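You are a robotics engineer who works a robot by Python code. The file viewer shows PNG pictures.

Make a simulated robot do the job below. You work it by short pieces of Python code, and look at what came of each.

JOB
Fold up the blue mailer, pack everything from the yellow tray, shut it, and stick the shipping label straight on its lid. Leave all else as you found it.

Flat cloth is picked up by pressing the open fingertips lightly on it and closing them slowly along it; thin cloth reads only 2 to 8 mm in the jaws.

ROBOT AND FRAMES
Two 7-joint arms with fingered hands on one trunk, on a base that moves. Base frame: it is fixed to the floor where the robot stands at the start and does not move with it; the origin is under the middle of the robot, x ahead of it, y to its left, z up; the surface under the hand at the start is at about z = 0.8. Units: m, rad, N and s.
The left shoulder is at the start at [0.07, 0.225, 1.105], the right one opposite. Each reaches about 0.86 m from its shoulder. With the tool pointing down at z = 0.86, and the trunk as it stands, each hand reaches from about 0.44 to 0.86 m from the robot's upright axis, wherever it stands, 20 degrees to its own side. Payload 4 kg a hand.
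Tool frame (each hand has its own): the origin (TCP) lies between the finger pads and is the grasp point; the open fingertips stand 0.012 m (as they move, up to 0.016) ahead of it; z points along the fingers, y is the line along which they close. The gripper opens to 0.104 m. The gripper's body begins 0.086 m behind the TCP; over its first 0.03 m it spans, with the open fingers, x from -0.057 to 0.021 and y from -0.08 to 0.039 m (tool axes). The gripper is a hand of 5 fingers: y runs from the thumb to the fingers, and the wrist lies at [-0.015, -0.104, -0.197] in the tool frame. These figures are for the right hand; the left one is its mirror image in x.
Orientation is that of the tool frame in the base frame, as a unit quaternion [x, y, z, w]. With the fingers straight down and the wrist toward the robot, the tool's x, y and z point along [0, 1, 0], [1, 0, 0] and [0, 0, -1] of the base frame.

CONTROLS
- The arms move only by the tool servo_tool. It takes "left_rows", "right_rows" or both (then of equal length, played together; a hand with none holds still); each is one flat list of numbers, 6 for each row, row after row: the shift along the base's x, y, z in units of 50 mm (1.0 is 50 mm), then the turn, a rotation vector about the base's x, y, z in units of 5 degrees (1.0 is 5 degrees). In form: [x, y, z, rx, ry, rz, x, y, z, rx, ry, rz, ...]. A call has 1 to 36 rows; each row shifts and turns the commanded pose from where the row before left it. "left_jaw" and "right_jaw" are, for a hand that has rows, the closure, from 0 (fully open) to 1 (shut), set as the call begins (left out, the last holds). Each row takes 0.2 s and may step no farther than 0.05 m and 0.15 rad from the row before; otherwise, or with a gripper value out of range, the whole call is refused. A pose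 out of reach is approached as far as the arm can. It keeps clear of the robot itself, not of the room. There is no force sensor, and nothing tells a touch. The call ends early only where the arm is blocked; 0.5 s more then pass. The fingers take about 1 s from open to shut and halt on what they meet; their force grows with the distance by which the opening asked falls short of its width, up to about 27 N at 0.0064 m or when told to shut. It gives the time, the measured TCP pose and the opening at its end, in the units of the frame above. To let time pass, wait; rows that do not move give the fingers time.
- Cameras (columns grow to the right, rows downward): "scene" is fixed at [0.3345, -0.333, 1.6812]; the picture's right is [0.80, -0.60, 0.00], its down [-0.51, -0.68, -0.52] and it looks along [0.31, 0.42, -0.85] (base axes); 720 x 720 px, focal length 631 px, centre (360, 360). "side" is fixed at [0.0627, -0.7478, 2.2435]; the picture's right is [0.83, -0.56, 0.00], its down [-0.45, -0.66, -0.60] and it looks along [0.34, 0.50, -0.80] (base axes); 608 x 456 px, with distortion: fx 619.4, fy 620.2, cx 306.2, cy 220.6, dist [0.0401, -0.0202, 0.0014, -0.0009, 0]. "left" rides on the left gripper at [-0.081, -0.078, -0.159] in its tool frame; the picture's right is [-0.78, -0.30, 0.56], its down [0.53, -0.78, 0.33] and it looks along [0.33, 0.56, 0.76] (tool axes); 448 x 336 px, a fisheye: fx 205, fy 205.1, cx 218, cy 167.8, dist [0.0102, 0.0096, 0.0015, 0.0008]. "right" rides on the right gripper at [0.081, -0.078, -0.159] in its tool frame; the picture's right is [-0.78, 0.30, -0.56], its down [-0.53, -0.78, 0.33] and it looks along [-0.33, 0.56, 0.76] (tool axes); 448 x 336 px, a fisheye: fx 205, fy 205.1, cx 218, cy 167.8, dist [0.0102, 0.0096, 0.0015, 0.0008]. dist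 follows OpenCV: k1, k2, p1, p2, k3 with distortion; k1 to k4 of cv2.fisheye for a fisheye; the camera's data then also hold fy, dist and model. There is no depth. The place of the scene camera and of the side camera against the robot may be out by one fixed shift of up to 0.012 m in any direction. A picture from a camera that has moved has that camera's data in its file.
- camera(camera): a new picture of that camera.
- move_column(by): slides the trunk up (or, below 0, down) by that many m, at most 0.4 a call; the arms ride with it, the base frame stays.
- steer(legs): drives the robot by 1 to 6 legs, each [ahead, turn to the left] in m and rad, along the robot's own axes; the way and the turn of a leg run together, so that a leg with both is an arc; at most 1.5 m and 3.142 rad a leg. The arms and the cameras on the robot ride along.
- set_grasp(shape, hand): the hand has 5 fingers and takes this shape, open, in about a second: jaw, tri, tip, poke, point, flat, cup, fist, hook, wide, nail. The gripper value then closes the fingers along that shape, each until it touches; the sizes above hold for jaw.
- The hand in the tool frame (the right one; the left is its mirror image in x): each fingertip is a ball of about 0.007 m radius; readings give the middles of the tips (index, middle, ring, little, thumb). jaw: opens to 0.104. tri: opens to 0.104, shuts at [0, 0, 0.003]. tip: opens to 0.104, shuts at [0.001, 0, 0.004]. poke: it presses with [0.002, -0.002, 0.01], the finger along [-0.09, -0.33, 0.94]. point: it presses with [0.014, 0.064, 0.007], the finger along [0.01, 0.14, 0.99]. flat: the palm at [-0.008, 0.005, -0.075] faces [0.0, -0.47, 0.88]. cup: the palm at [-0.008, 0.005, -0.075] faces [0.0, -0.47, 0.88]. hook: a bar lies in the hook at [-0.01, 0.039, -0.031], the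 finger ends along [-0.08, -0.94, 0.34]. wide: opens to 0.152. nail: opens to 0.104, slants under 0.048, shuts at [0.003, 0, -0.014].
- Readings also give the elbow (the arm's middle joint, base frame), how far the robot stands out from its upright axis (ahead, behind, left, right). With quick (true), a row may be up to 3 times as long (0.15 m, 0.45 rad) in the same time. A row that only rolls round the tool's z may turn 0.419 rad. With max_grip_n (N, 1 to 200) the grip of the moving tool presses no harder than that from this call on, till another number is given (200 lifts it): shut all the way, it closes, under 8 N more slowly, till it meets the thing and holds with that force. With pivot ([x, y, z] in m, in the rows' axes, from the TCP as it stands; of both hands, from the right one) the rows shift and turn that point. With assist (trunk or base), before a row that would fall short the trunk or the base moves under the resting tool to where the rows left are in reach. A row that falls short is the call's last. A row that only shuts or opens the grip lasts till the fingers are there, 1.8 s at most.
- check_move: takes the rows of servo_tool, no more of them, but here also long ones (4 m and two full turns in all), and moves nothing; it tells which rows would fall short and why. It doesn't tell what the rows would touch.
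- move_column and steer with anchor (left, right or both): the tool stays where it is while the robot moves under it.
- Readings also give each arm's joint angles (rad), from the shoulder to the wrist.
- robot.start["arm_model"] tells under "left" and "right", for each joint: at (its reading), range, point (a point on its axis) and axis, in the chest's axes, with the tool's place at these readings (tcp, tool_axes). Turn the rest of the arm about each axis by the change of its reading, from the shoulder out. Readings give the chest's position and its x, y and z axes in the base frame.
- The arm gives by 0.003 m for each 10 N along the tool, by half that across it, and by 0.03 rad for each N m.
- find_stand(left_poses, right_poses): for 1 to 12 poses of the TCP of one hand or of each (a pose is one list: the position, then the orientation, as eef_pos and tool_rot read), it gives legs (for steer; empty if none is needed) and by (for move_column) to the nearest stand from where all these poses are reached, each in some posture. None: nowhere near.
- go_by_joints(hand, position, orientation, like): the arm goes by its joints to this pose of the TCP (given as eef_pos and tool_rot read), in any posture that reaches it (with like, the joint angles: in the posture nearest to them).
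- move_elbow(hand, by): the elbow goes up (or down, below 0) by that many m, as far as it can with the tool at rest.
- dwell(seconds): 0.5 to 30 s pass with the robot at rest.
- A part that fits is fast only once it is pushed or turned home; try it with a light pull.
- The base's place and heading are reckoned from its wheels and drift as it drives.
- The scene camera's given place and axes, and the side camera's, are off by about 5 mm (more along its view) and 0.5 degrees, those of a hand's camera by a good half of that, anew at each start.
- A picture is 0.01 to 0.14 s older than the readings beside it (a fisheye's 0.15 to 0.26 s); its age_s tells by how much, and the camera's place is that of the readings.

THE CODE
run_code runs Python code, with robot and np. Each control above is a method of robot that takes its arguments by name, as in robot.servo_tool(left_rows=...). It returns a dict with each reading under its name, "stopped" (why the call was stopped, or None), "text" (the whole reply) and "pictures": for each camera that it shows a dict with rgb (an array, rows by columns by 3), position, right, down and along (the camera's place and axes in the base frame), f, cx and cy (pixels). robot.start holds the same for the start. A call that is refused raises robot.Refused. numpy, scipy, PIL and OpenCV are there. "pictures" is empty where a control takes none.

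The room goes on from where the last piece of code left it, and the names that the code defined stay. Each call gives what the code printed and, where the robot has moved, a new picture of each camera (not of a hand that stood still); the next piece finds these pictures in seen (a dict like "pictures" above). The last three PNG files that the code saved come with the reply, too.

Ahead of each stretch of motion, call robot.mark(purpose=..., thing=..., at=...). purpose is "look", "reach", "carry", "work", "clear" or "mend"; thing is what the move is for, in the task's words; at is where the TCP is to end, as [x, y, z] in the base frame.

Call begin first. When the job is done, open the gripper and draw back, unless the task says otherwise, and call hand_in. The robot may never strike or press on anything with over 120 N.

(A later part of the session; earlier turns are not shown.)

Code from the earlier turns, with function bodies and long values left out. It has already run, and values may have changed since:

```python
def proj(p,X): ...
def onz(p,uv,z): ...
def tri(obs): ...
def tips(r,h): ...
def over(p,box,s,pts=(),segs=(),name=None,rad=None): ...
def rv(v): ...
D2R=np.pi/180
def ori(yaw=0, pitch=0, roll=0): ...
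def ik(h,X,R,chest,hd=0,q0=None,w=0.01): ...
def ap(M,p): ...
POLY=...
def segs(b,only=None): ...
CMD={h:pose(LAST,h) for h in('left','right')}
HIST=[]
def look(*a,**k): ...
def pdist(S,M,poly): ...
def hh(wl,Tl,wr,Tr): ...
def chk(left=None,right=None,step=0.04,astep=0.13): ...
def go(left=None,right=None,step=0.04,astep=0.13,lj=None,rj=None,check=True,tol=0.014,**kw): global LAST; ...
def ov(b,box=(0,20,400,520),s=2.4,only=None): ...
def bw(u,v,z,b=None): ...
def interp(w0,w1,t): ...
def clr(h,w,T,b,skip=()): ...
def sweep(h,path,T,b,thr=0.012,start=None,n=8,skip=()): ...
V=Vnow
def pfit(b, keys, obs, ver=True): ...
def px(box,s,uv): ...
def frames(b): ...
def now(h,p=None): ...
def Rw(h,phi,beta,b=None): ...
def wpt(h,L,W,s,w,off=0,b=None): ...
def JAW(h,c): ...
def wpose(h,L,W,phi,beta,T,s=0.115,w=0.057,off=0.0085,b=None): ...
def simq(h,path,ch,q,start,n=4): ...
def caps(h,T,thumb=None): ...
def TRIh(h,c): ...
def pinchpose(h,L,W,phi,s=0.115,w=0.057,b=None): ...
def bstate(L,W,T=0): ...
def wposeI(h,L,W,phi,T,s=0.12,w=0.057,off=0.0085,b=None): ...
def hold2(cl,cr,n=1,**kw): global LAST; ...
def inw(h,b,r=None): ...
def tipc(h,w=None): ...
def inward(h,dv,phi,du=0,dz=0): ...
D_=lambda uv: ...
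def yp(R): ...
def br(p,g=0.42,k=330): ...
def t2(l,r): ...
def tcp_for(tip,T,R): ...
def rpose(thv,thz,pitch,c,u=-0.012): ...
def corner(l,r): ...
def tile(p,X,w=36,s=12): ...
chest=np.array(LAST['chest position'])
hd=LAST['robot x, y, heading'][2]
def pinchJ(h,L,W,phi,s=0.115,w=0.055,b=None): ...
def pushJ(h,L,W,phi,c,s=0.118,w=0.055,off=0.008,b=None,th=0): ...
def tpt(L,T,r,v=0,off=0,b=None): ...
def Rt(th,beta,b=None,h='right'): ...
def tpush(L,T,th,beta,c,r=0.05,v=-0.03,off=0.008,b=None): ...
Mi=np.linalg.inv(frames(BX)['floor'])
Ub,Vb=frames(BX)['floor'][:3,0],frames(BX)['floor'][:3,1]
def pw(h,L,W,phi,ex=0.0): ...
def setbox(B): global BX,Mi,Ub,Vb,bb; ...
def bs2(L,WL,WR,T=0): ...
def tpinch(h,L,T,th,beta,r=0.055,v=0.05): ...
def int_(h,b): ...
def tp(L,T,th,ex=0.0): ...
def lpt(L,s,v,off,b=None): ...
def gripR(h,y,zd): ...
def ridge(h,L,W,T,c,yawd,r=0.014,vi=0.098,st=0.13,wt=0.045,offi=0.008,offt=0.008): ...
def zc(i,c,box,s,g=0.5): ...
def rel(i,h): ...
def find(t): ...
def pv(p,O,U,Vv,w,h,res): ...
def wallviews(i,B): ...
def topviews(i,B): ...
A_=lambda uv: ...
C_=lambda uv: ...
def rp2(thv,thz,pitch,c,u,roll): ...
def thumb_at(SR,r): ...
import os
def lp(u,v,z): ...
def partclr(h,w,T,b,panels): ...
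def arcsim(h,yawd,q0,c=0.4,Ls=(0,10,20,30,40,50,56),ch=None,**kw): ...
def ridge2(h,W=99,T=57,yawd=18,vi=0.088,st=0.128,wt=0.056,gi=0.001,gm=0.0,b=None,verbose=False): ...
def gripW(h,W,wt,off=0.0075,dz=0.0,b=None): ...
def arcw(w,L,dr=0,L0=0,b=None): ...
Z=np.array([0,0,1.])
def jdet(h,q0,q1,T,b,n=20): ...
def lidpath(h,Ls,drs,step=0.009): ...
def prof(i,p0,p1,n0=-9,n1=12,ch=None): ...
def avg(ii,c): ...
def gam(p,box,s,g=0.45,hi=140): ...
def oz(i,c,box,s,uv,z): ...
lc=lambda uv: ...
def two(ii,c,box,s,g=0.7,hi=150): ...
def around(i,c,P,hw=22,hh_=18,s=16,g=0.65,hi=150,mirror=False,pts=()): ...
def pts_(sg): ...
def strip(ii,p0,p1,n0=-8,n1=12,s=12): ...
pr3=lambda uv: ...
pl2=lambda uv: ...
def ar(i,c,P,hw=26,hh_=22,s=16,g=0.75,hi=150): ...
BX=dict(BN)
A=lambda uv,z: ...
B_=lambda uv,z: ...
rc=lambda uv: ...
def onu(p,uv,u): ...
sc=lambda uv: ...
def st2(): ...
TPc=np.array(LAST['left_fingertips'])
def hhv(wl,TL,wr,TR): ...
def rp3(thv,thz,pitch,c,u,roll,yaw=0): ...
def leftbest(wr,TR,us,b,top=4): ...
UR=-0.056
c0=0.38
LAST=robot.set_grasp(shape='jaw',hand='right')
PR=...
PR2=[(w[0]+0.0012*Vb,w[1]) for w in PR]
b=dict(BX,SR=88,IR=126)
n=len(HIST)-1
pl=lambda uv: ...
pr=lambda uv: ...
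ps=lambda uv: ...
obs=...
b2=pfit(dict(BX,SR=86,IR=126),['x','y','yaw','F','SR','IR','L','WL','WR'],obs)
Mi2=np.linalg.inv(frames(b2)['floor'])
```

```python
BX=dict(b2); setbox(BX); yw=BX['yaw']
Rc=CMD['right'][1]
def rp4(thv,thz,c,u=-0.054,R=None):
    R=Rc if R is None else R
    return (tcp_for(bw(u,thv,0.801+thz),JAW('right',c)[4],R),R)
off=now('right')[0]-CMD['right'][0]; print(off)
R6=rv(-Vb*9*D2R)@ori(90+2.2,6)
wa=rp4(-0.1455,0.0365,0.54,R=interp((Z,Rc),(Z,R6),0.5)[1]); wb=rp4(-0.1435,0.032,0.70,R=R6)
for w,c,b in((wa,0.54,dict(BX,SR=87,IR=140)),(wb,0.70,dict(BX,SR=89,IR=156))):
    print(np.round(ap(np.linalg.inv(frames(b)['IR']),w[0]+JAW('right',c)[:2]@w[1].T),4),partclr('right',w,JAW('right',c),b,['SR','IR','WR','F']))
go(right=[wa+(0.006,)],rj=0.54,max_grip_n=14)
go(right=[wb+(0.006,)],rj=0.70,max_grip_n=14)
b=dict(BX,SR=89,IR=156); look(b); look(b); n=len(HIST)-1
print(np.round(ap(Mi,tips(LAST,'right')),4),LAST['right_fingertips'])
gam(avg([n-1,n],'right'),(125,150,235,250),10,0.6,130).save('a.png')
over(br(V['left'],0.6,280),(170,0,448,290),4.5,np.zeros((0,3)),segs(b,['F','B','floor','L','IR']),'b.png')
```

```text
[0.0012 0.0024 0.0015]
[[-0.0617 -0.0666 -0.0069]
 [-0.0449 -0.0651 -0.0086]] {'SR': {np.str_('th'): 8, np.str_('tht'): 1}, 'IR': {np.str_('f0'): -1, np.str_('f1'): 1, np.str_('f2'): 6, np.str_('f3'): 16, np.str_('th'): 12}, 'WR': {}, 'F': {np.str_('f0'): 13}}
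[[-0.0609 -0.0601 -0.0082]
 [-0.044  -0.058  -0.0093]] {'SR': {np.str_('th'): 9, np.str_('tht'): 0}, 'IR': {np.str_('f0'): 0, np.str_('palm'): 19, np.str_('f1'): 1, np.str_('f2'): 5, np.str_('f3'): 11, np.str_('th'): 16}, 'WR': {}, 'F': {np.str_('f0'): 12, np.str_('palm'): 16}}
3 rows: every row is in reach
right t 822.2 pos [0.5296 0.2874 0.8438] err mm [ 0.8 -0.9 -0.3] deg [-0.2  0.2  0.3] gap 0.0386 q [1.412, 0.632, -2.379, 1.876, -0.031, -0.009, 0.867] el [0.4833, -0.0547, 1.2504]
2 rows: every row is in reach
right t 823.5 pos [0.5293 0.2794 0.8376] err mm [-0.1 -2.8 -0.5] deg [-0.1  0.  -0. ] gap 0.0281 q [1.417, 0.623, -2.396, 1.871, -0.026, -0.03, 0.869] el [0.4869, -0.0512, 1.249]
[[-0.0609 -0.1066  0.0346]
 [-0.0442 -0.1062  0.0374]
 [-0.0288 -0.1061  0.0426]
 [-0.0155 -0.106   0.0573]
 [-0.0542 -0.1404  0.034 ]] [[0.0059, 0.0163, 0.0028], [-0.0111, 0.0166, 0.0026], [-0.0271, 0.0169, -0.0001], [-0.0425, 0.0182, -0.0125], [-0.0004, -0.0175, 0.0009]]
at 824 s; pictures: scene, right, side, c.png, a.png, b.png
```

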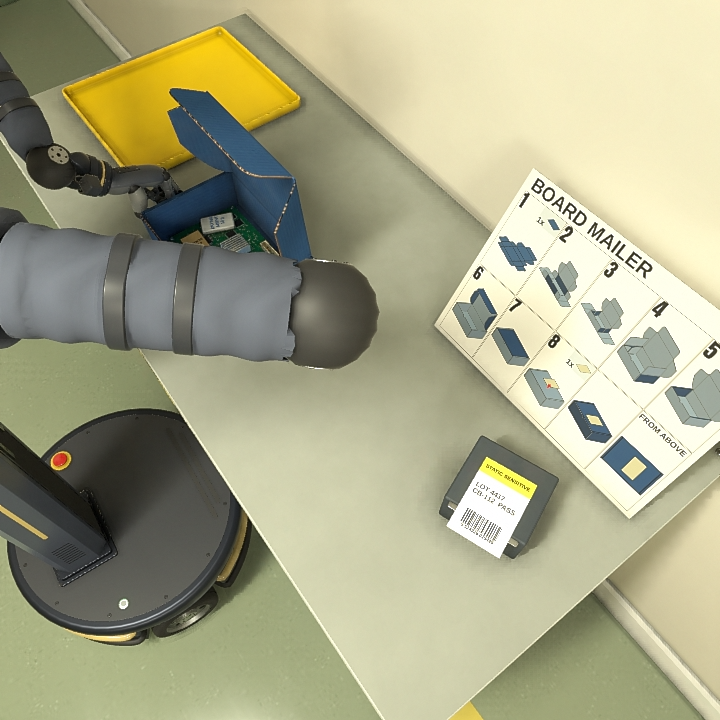

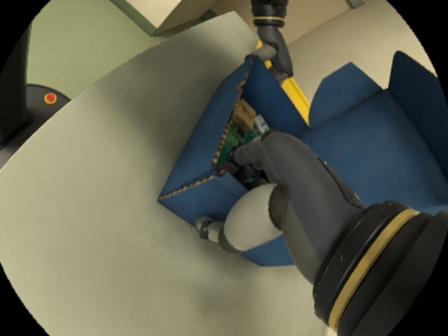

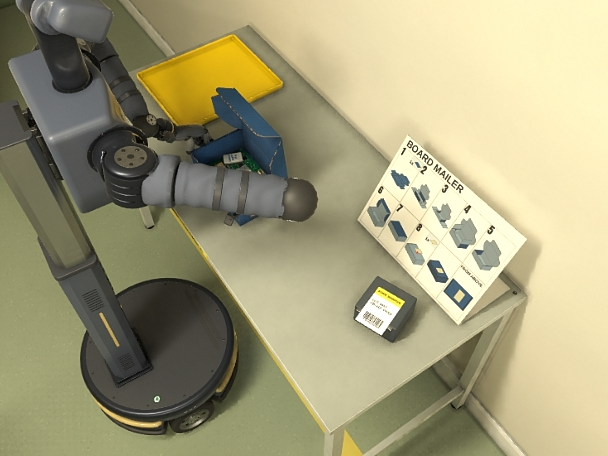

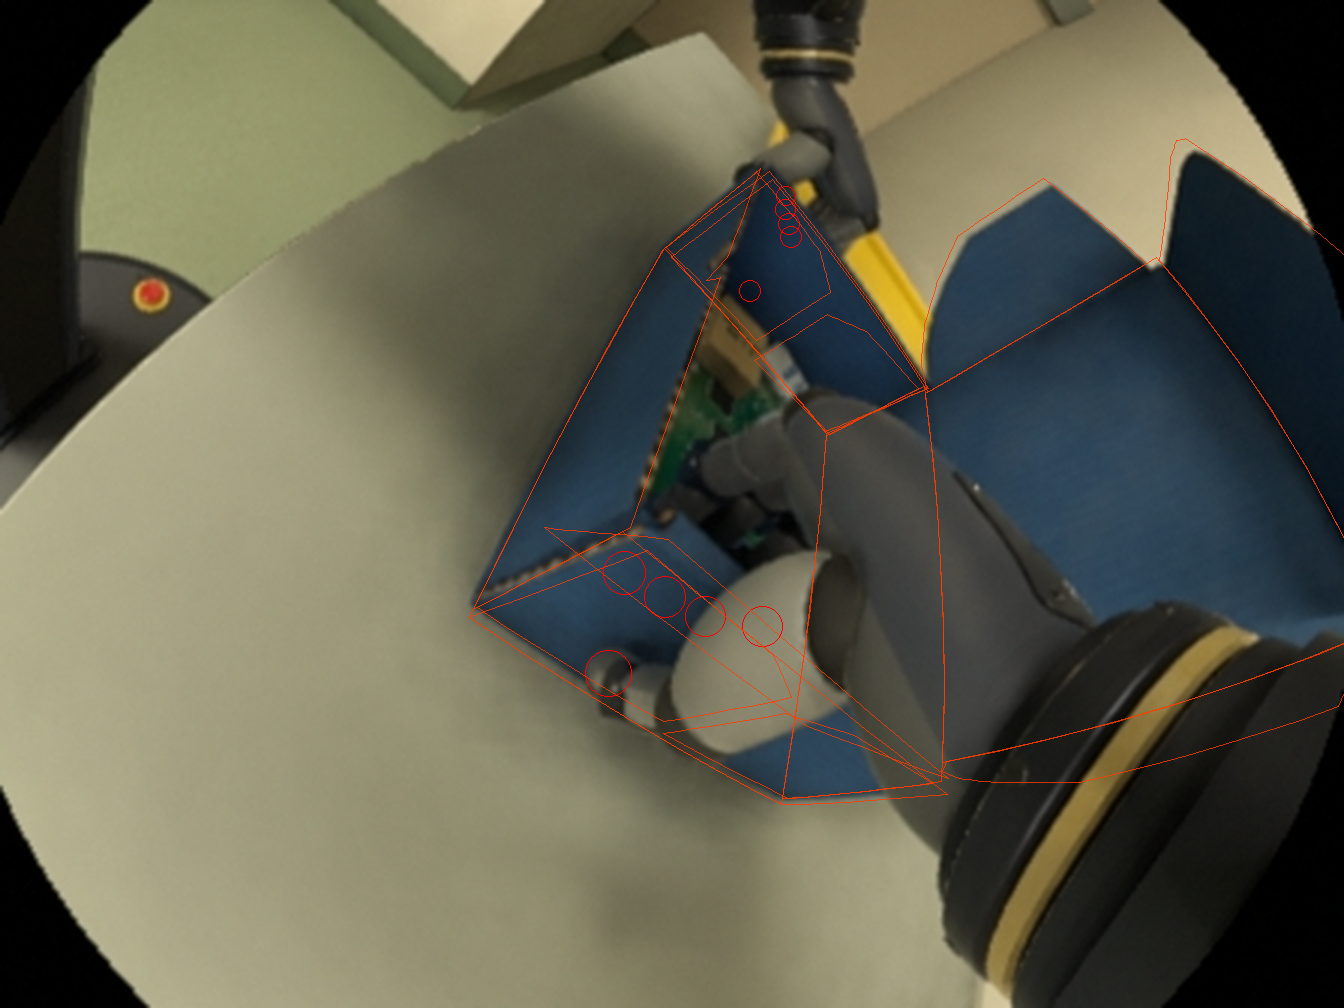

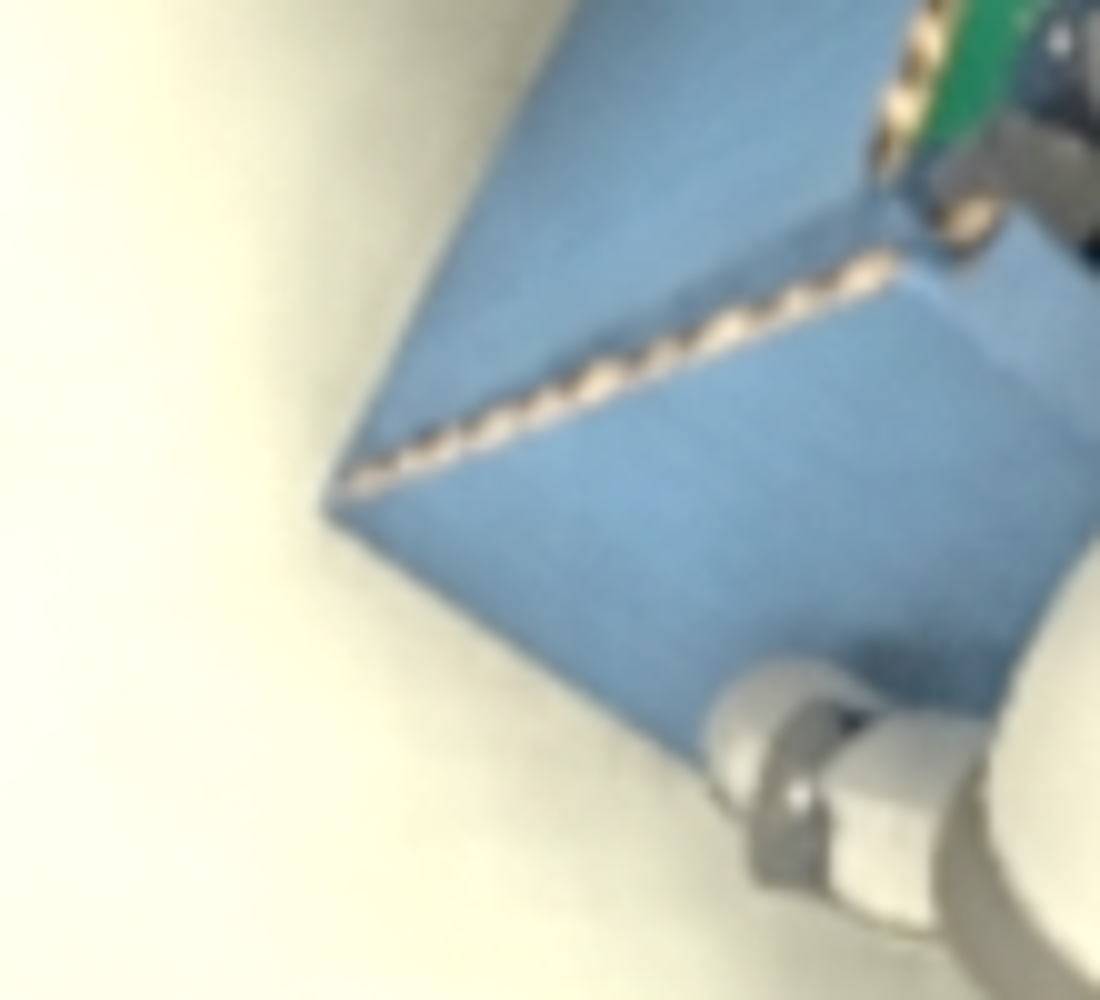

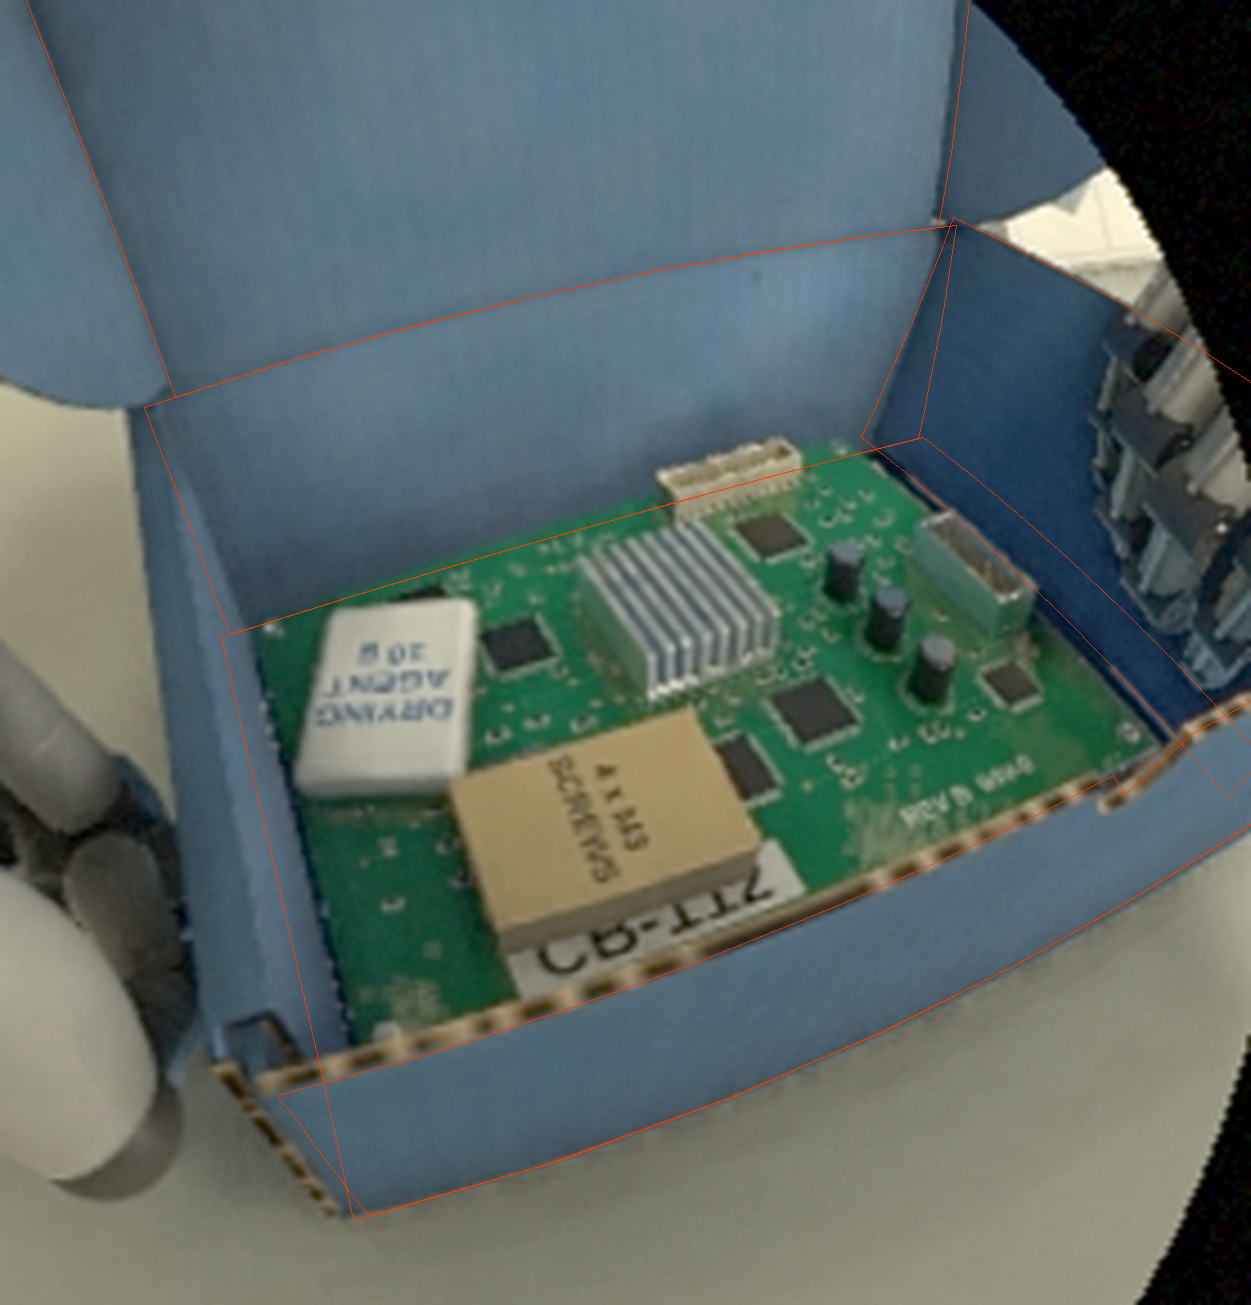

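```python
BX=dict(BX,y=BX['y']+0.002); setbox(BX)
def forearm(h,w,q0,b,keys=('L','T','WL','WR','F')):
    q_,e1,e2,el=ik(h,w[0],w[1],chest,hd,q0); m=np.array([1,1,1.]) if h=='right' else np.array([-1,1,1.])
    wr=w[0]+w[1]@(np.array([-.015,-.104,-.197])*m); S=np.array([np.r_[wr+(el-wr)*t,0.038+0.012*t] for t in np.linspace(0,1,25)]); G=frames(b)
    return q_,{k:round(pdist(S,G[k],POLY[k])[0].min()*1e3) for k in keys if pdist(S,G[k],POLY[k])[0].min()<0.04},round(e1*1e3,1)
Bh=dict(BX,SR=89,IR=158)
wr=rp4(-0.1445,0.033,0.66,R=R6); TRh=JAW('right',0.66)
for u,ya,pi,ro in((0.012,-72,36,2),(0.015,-65,38,0),(0.018,-58,38,-2),(0.015,-65,32,0)):
    Rp=ori(ya,pi,ro); wp=(tcp_for(bw(u,-0.1262,0.893),TPc[0],Rp),Rp); fa=Rp@np.array([0.09,-0.33,0.94])
    print(u,ya,pi,ro,np.round(fa,2),hh(wp,TPc,wr,TRh),hh(wp,TPc,rp4(-0.1425,0.031,0.95,R=R6),JAW('right',0.95)),{k:(round(v[0]*1e3),v[1]) for k,v in clr('left',wp,TPc,Bh).items() if k in('L','T','WL','WR') and v[0]<0.03},forearm('left',wp,HIST[218][0]['left_joint angles'],Bh))
```

```text
0.012 -72 36 2 [ 0.21 -0.23 -0.95] tht-palm 2 tht-palm 8 {'L': (14, 'palm'), 'WR': (13, 'f1')} (array([ 0.73  ,  0.5899, -1.5134,  1.7039, -0.5703, -0.0108,  1.3419]), {'WL': 26}, np.float64(0.0))
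0.015 -65 38 0 [ 0.22 -0.25 -0.94] tht-palm 2 tht-palm 8 {'L': (15, 'palm'), 'WR': (13, 'f1')} (array([ 1.0644,  0.5268, -2.0178,  1.7305, -1.2099, -0.4698,  2.3046]), {'WL': 26}, np.float64(0.0))
0.018 -58 38 -2 [ 0.22 -0.24 -0.95] th-f3 0 tht-palm 8 {'L': (15, 'palm'), 'WR': (13, 'f1')} (array([ 0.9603,  0.5441, -1.9104,  1.765 , -1.0126, -0.5214,  2.0901]), {}, np.float64(0.0))
0.015 -65 32 0 [ 0.17 -0.16 -0.97] tht-palm 4 tht-palm 8 {'L': (11, 'palm'), 'WR': (9, 'f1')} (array([ 0.9337,  0.5679, -1.7793,  1.7696, -0.6738, -0.2869,  1.6747]), {'T': 37, 'WL': 33}, np.float64(0.0))
at 824 s; pictures: none, as the robot has not moved
```

```python
Rp=ori(-62,36,0); UP=0.019
def lp5(u,v,z,R=None):
    R=Rp if R is None else R
    return (tcp_for(bw(u,v,0.801+z),TPc[0],R),R)
X,R=CMD['left']; tgt=lp5(UP,-0.124,0.104)
a0=(X+0.010*Vb+0.02*Z,R,0.015); a1=(X+0.012*Vb-0.02*Ub+0.095*Z,interp(CMD['left'],tgt,0.15)[1]); a2=lp5(-0.05,0.06,0.135,interp(CMD['left'],tgt,0.55)[1])
a3=lp5(0.005,-0.05,0.122,interp(CMD['left'],tgt,0.95)[1]); a4=lp5(UP,-0.10,0.110)
PL=[a0,a1,a2,a3,a4,tgt+(0.012,)]
sweep('left',PL,TPc,Bh,0.02); q_=LAST['left_joint angles']
for w in PL:
    q_,d,e_=forearm('left',w,q_,Bh); print(np.round(q_,2),d,e_,hh(w,TPc,wr,TRh))
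chk(left=PL)
```

```text
l 0 [0.543 0.556 0.844] floor:f0 16i@0.1 | F:th 14i@0.1 | EFL:f0 1o@0.1 | SL:f0 -4o@0.1 | IL:f0 2i@0.1 | table:f0 19@0.1
l 1 [0.523 0.557 0.919] EFL:f0 10o@0.1 | SL:f0 6o@0.1 | IL:f0 11i@0.1
l 2 [0.529 0.468 0.938] 
l 3 [0.589 0.359 0.926] 
l 4 [0.604 0.31  0.914] L:palm 10i@1.0
l 5 [0.605 0.286 0.908] L:palm 10i@0.1 | WR:f1 11i@1.0 | SR:f0 15i@1.0 | IR:f0 11o@1.0
[ 0.7   1.1  -1.87  2.12 -0.6  -0.99  2.37] {} 0.0 f0-f1 205
[ 0.76  1.3  -1.88  2.35 -0.68 -0.9   2.24] {} 0.0 f0-f1 208
[ 0.84  1.14 -1.91  2.3  -0.85 -0.73  2.04] {} 0.0 f0-f1 129
[ 0.97  0.81 -1.86  1.97 -1.   -0.4   2.02] {} 0.0 f0-f3 36
[ 0.99  0.65 -1.86  1.84 -0.97 -0.38  2.  ] {'WL': 35} 0.0 f0-palm 19
[ 0.99  0.57 -1.88  1.8  -0.93 -0.41  1.97] {'WL': 36} 0.0 th-palm 8
17 rows: every row is in reach
at 824 s; pictures: scene, side
```

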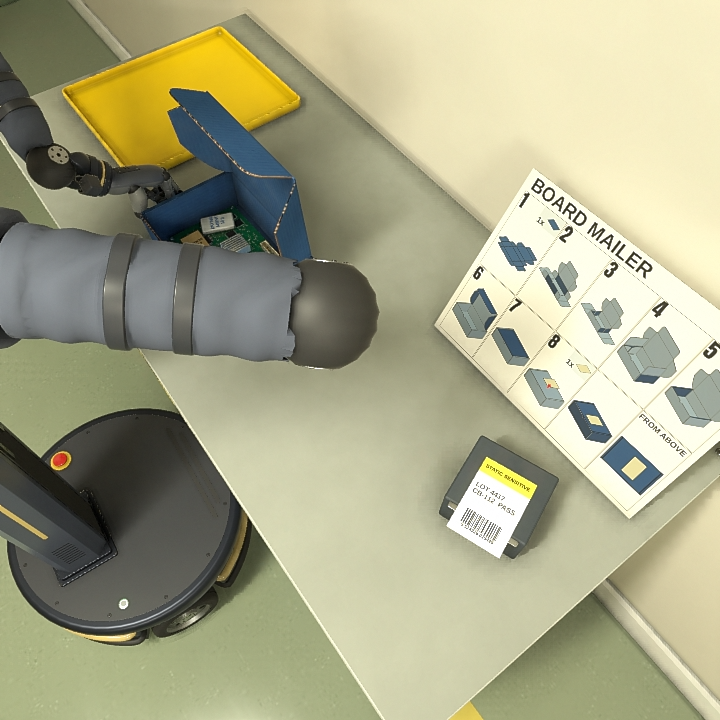

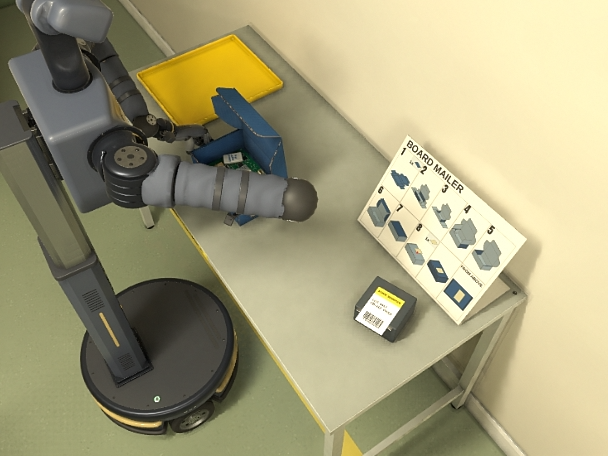

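```python
Xr,Rr=CMD['right']; wr=(Xr+0.0035*Vb,Rr)
a00=(X+0.009*Vb+0.002*Z,R,0.01); a0=(X+0.014*Vb+0.03*Z,R,0.03)
PL=[a00,a0,a1,a2,a3,a4,tgt+(0.012,)]
robot.mark(purpose='mend',thing='top of the right side wall (crease it harder, then seat its tabs)',at=[float(x) for x in tgt[0]])
go(left=PL,right=[CMD['right']]+[wr]*6,rj=0.66,max_grip_n=200)
look(Bh); look(Bh); n=len(HIST)-1
print(np.round(ap(Mi,tips(LAST,'right')),4),LAST['right_fingertips']); print(np.round(ap(Mi,tips(LAST,'left')[0]),4))
over(br(V['right'],0.6,280),(110,20,330,280),5,tips(LAST,'left')[:1],segs(Bh,['F','SR','IR']),'a.png',rad=.007)
over(br(V['left'],0.6,280),(120,80,340,300),5.5,tips(LAST,'left')[:1],segs(Bh,['F','SR','IR']),'b.png',rad=.007); os.remove('c.png')
```

```text
17 rows: every row is in reach
left t 827.9 pos [0.6064 0.2876 0.9082] err mm [1.3 2.1 0.6] deg [ 0.2 -0.1  0. ] gap 0.0 q [0.984, 0.579, -1.866, 1.798, -0.923, -0.408, 1.962] el [0.4891, 0.7445, 1.1477]
right t 827.9 pos [0.5306 0.2846 0.8371] err mm [ 1.3 -1.1 -1. ] deg [0.1 0.1 0.2] gap 0.034 q [1.407, 0.613, -2.389, 1.866, -0.026, -0.035, 0.869] el [0.4871, -0.0478, 1.2522]
[[-0.06   -0.0954  0.0338]
 [-0.0426 -0.0969  0.0355]
 [-0.0281 -0.0997  0.0419]
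 [-0.0138 -0.0996  0.0566]
 [-0.0518 -0.1437  0.03  ]] [[0.0062, 0.0243, 0.0039], [-0.0112, 0.0225, 0.0047], [-0.0265, 0.02, 0.0004], [-0.0429, 0.0213, -0.0119], [-0.0007, -0.0243, 0.0038]]
[ 0.021  -0.1219  0.1051]
at 828 s; pictures: scene, right, left, side, a.png, b.png
```

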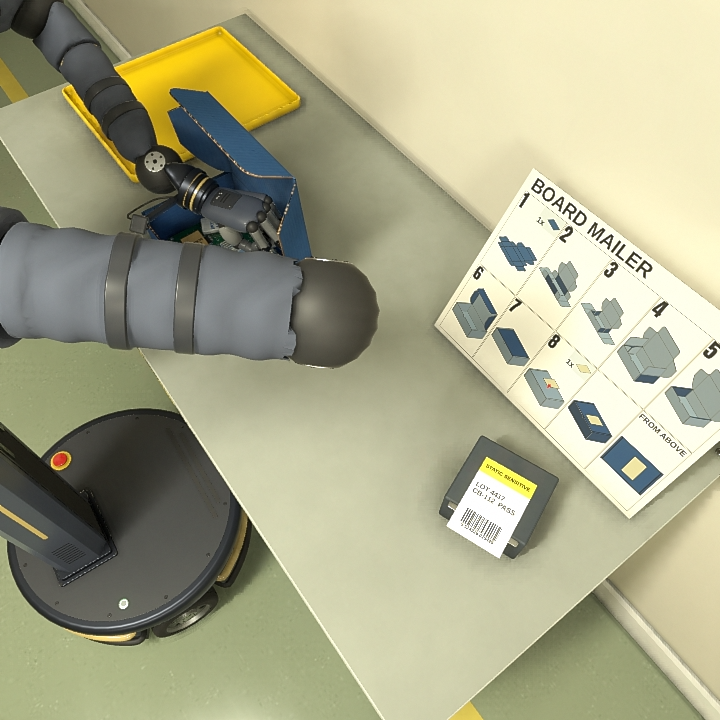

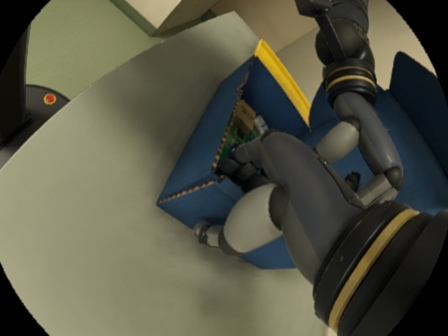

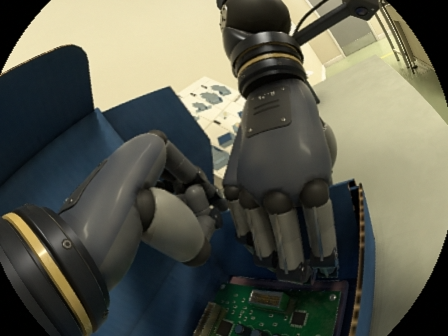

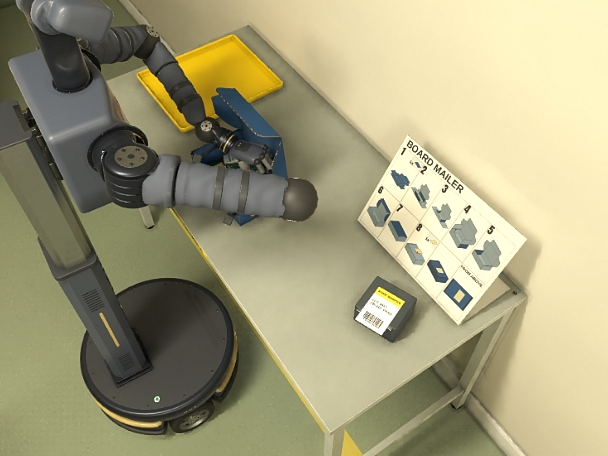

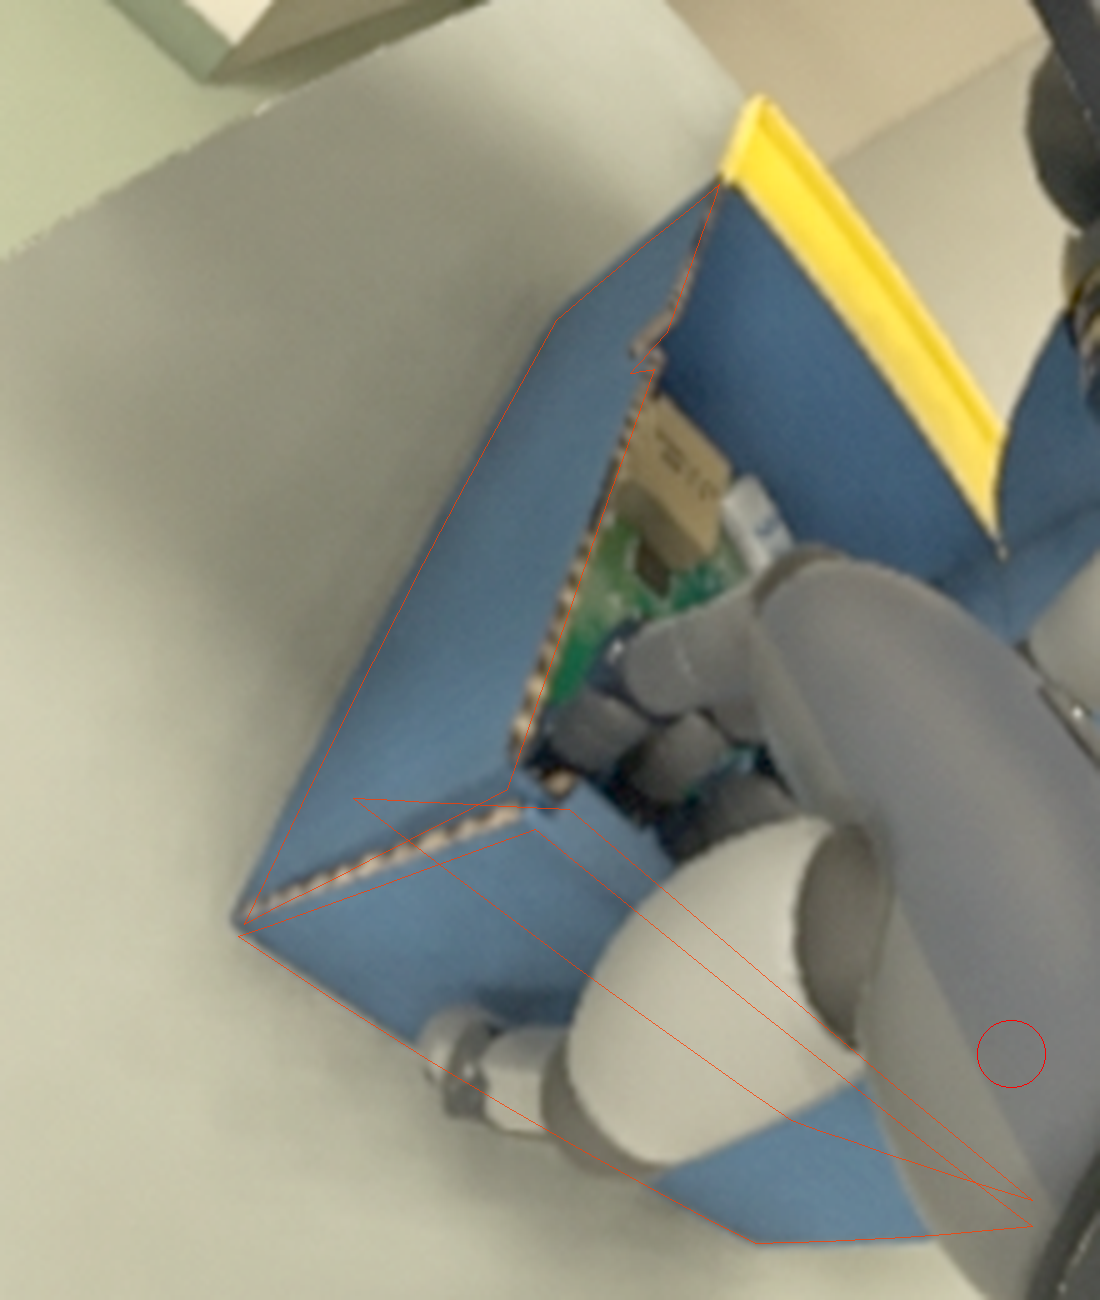

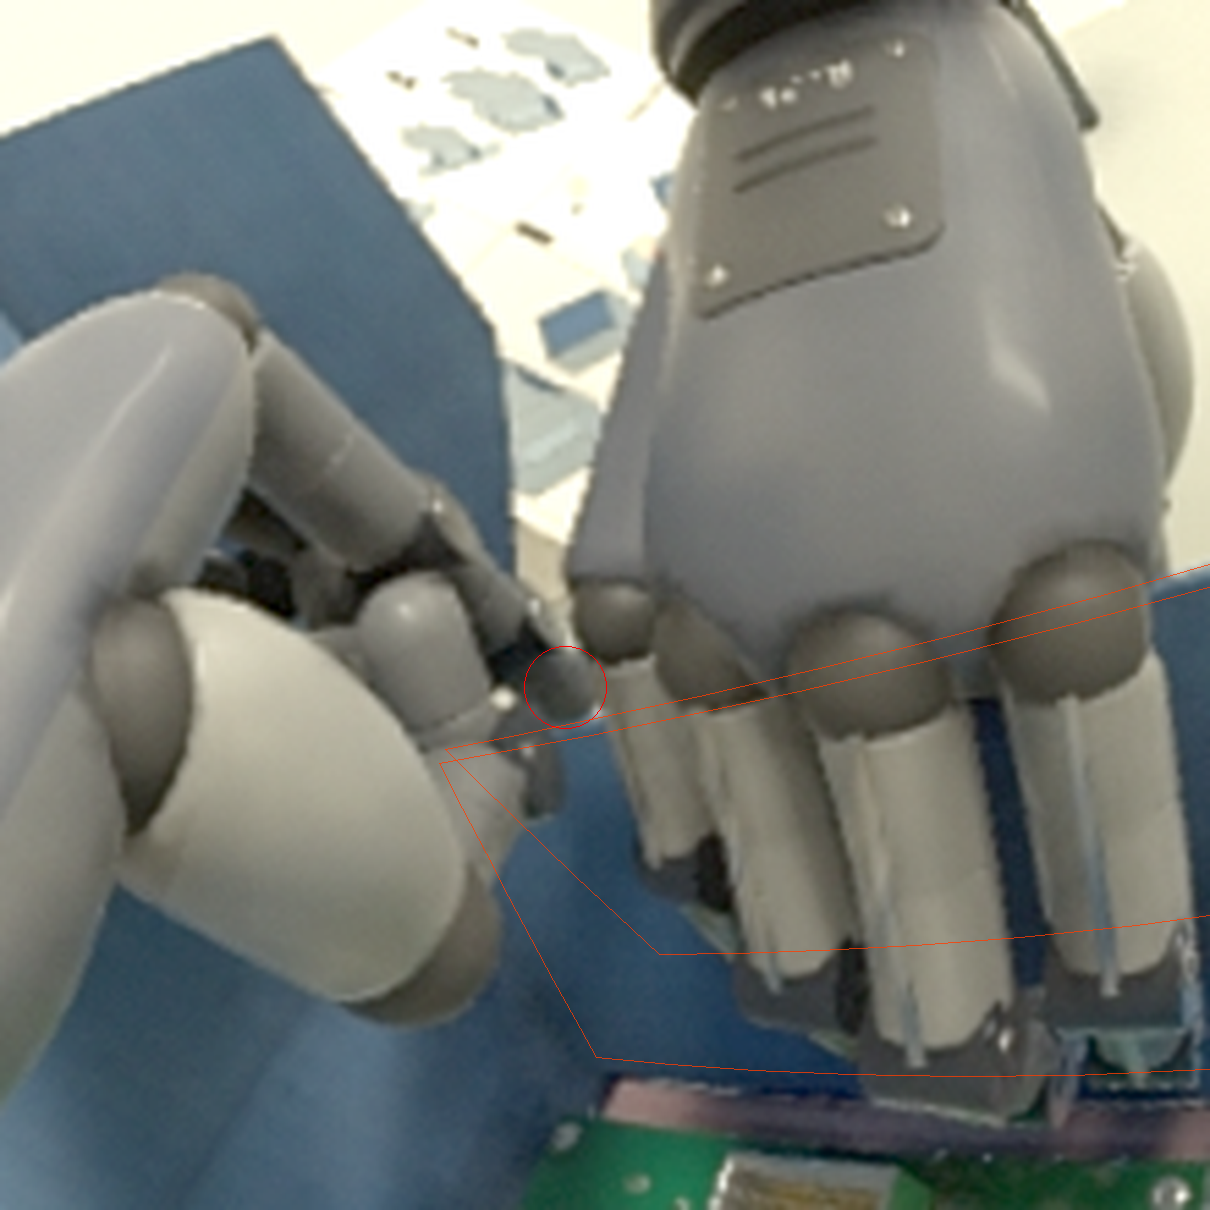

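```python
gam(avg([n-1,n],'left'),(325,160,385,220),16,0.6,140).save('a.png'); gam(avg([n-1,n],'right'),(195,155,255,205),18,0.6,130).save('b.png')
gam(avg([n-1,n],'left'),(195,180,375,336),7,0.55,110).save('c.png')
```

```text
at 828 s; pictures: a.png, b.png, c.png
```

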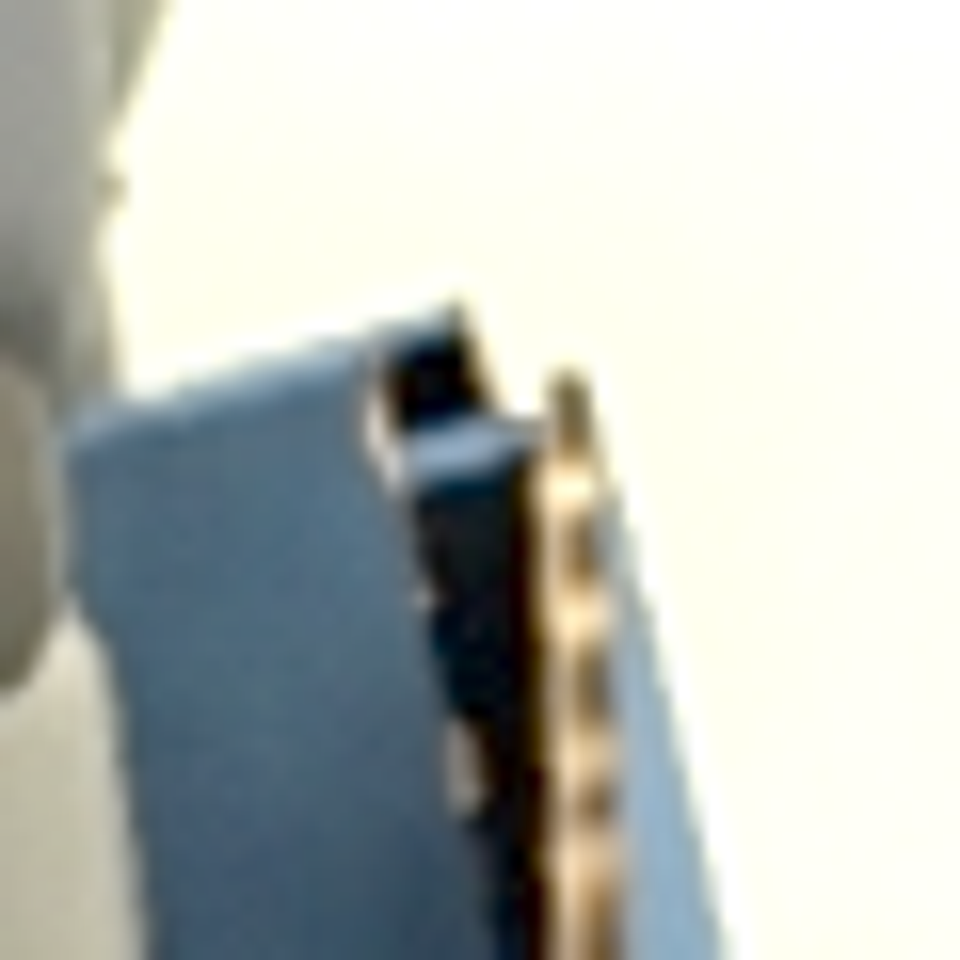

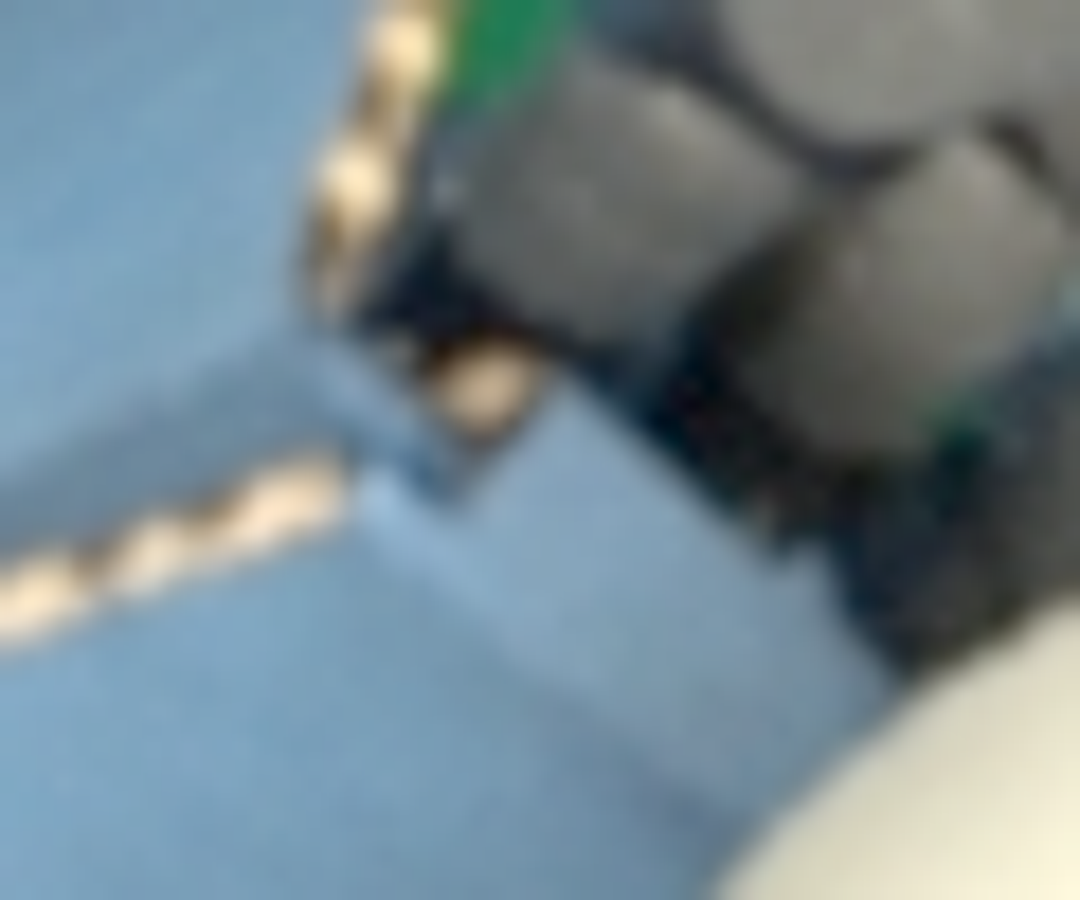

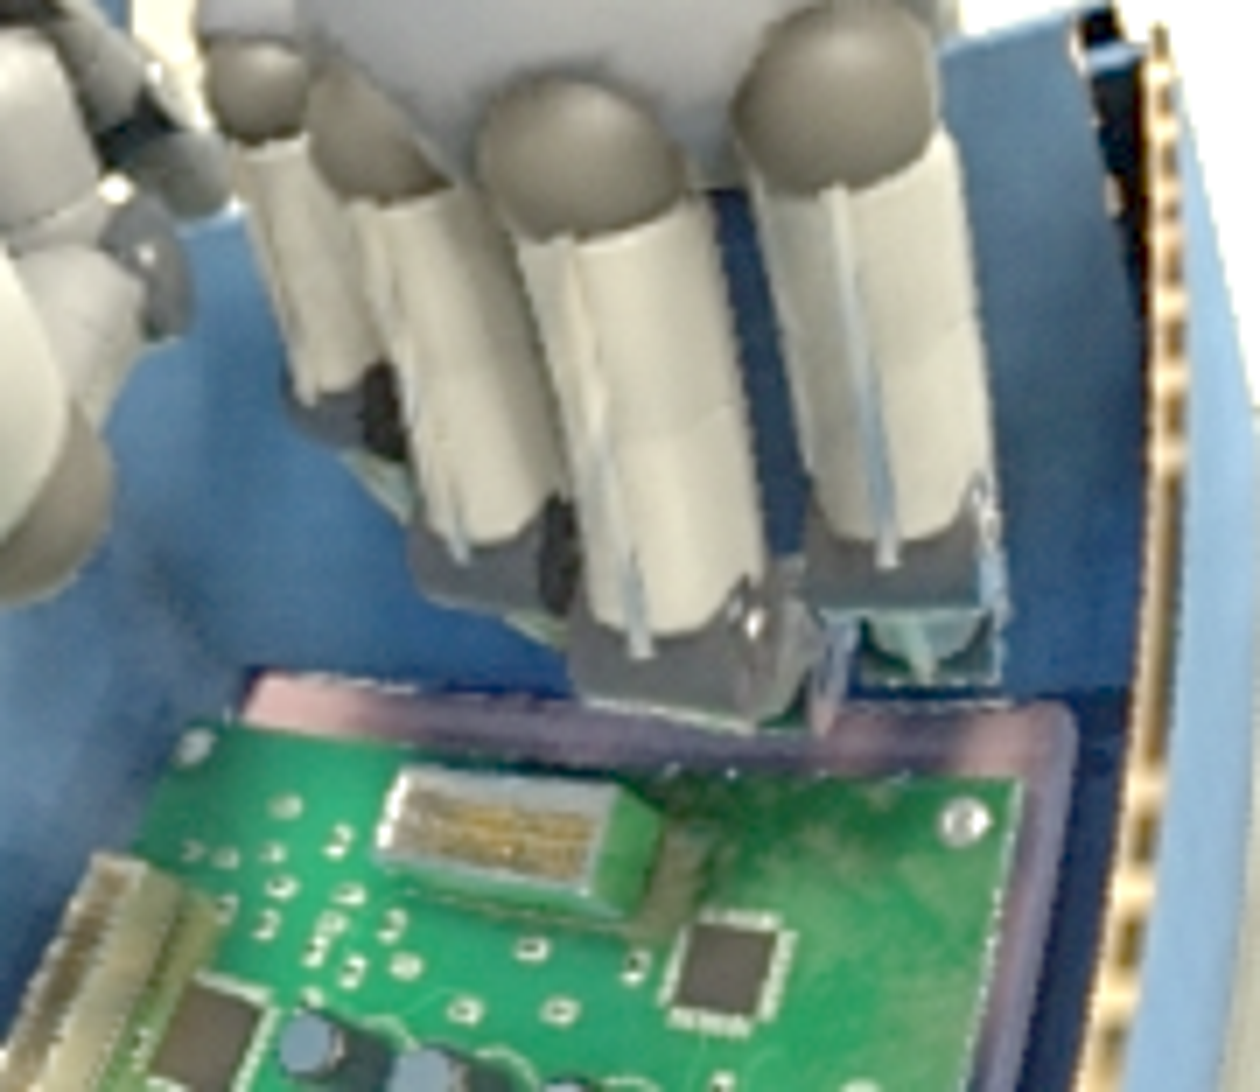

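```python
lc=lambda uv:(V['left'],px((325,160),16,uv)); rc=lambda uv:(V['right'],px((195,155),18,uv))
Q={}
for nm,o in(('inner',[lc((372,352)),rc((562,372))]),('outer',[lc((457,302)),rc((352,505))]),('F',[lc((568,372)),rc((328,315))])):
    X,e=tri(o); Q[nm]=ap(Mi,X); print(nm,np.round(Q[nm],4),np.round(e,1).tolist())
pl=lambda uv:px((195,180),7,uv)
for uv in((215,228),(950,55)): print(np.round(ap(Mi,onz(V['left'],pl(uv),0.801+Q['inner'][2])),4))
for uv,z in(((262,678),0.816),((1070,708),0.816),((1020,780),0.819),((205,722),0.819)): print(np.round(ap(Mi,onz(V['left'],pl(uv),z)),4))
Xn,Rn=now('left'); T=np.array(LAST['left_fingertips']); t0=ap(Mi,Xn+Rn@T[0]); print('tip',np.round(t0,4),np.round(ap(Mi,CMD['left'][0]+CMD['left'][1]@T[0]),4),proj(V['left'],Xn+Rn@T[0]),pl((195,182)))
```

```text
inner [-0.0887 -0.1283  0.0897] [[-0.0, -0.0], [-0.0, -0.0]]
outer [-0.0919 -0.1354  0.0845] [[0.5, 0.1], [0.5, 0.3]]
F [-0.0963 -0.1292  0.0846] [[-0.2, -0.0], [-0.2, -0.1]]
[ 0.0346 -0.128   0.0897]
[-0.0752 -0.1274  0.0897]
[ 0.0678 -0.0904  0.015 ]
[-0.07   -0.0892  0.015 ]
[-0.0658 -0.079   0.018 ]
[ 0.0731 -0.0792  0.018 ]
tip [ 0.02   -0.1211  0.1053] [ 0.0196 -0.1239  0.1045] [222.6362 204.8809] (222.35714285714286, 205.5)
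at 828 s; pictures: none, as the robot has not moved
```

```python
X,R=CMD['left']; hdg=R[:,2].copy(); hdg[2]=0; hdg/=np.linalg.norm(hdg)
dv=(-0.128-0.0008)-t0[1]; dz=(0.0897+0.007)-t0[2]; Xc=X+dv*Vb+dz*Z
def pressL(d,step=0.004): return (Xc-d*Z+hdg*max(0,d-0.006)*0.2,R,step)
go(left=[(Xc+0.003*Z,R,0.008),pressL(0.013)],check=False,tol=0.025)
def st3(tag=''):
    look(Bh); look(Bh); n=len(HIST)-1
    Xn,Rn=now('left'); T=np.array(LAST['left_fingertips'])
    print('tip',np.round(ap(Mi,Xn+Rn@T[0]),4),T[0],'defl',np.round(Mi[:3,:3]@(Xn-CMD['left'][0])*1e3,1),'pinch',np.round(np.array(LAST['right_fingertips'])[[0,1,4],1],4),n)
    gam(avg([n-1,n],'right'),(195,155,255,205),16,0.6,130).save('a.png'); gam(avg([n-1,n],'left'),(190,150,385,336),6,0.55,115).save('b.png')
    if os.path.exists('c.png'): os.remove('c.png')
st3()
```

```text
left t 829.6 pos [0.6048 0.2752 0.8929] err mm [-1.2 -1.4  6.9] deg [-0.3 -0.4 -0.1] gap 0.0 q [0.932, 0.538, -1.841, 1.731, -0.998, -0.4, 2.005] el [0.4867, 0.732, 1.1313]
tip [ 0.0219 -0.1353  0.0914] [-0.0017  0.0034  0.0037] defl [-0.1  0.2  7.3] pinch [ 0.0243  0.0225 -0.0245] 254
at 830 s; pictures: scene, left, side, a.png, b.png
```

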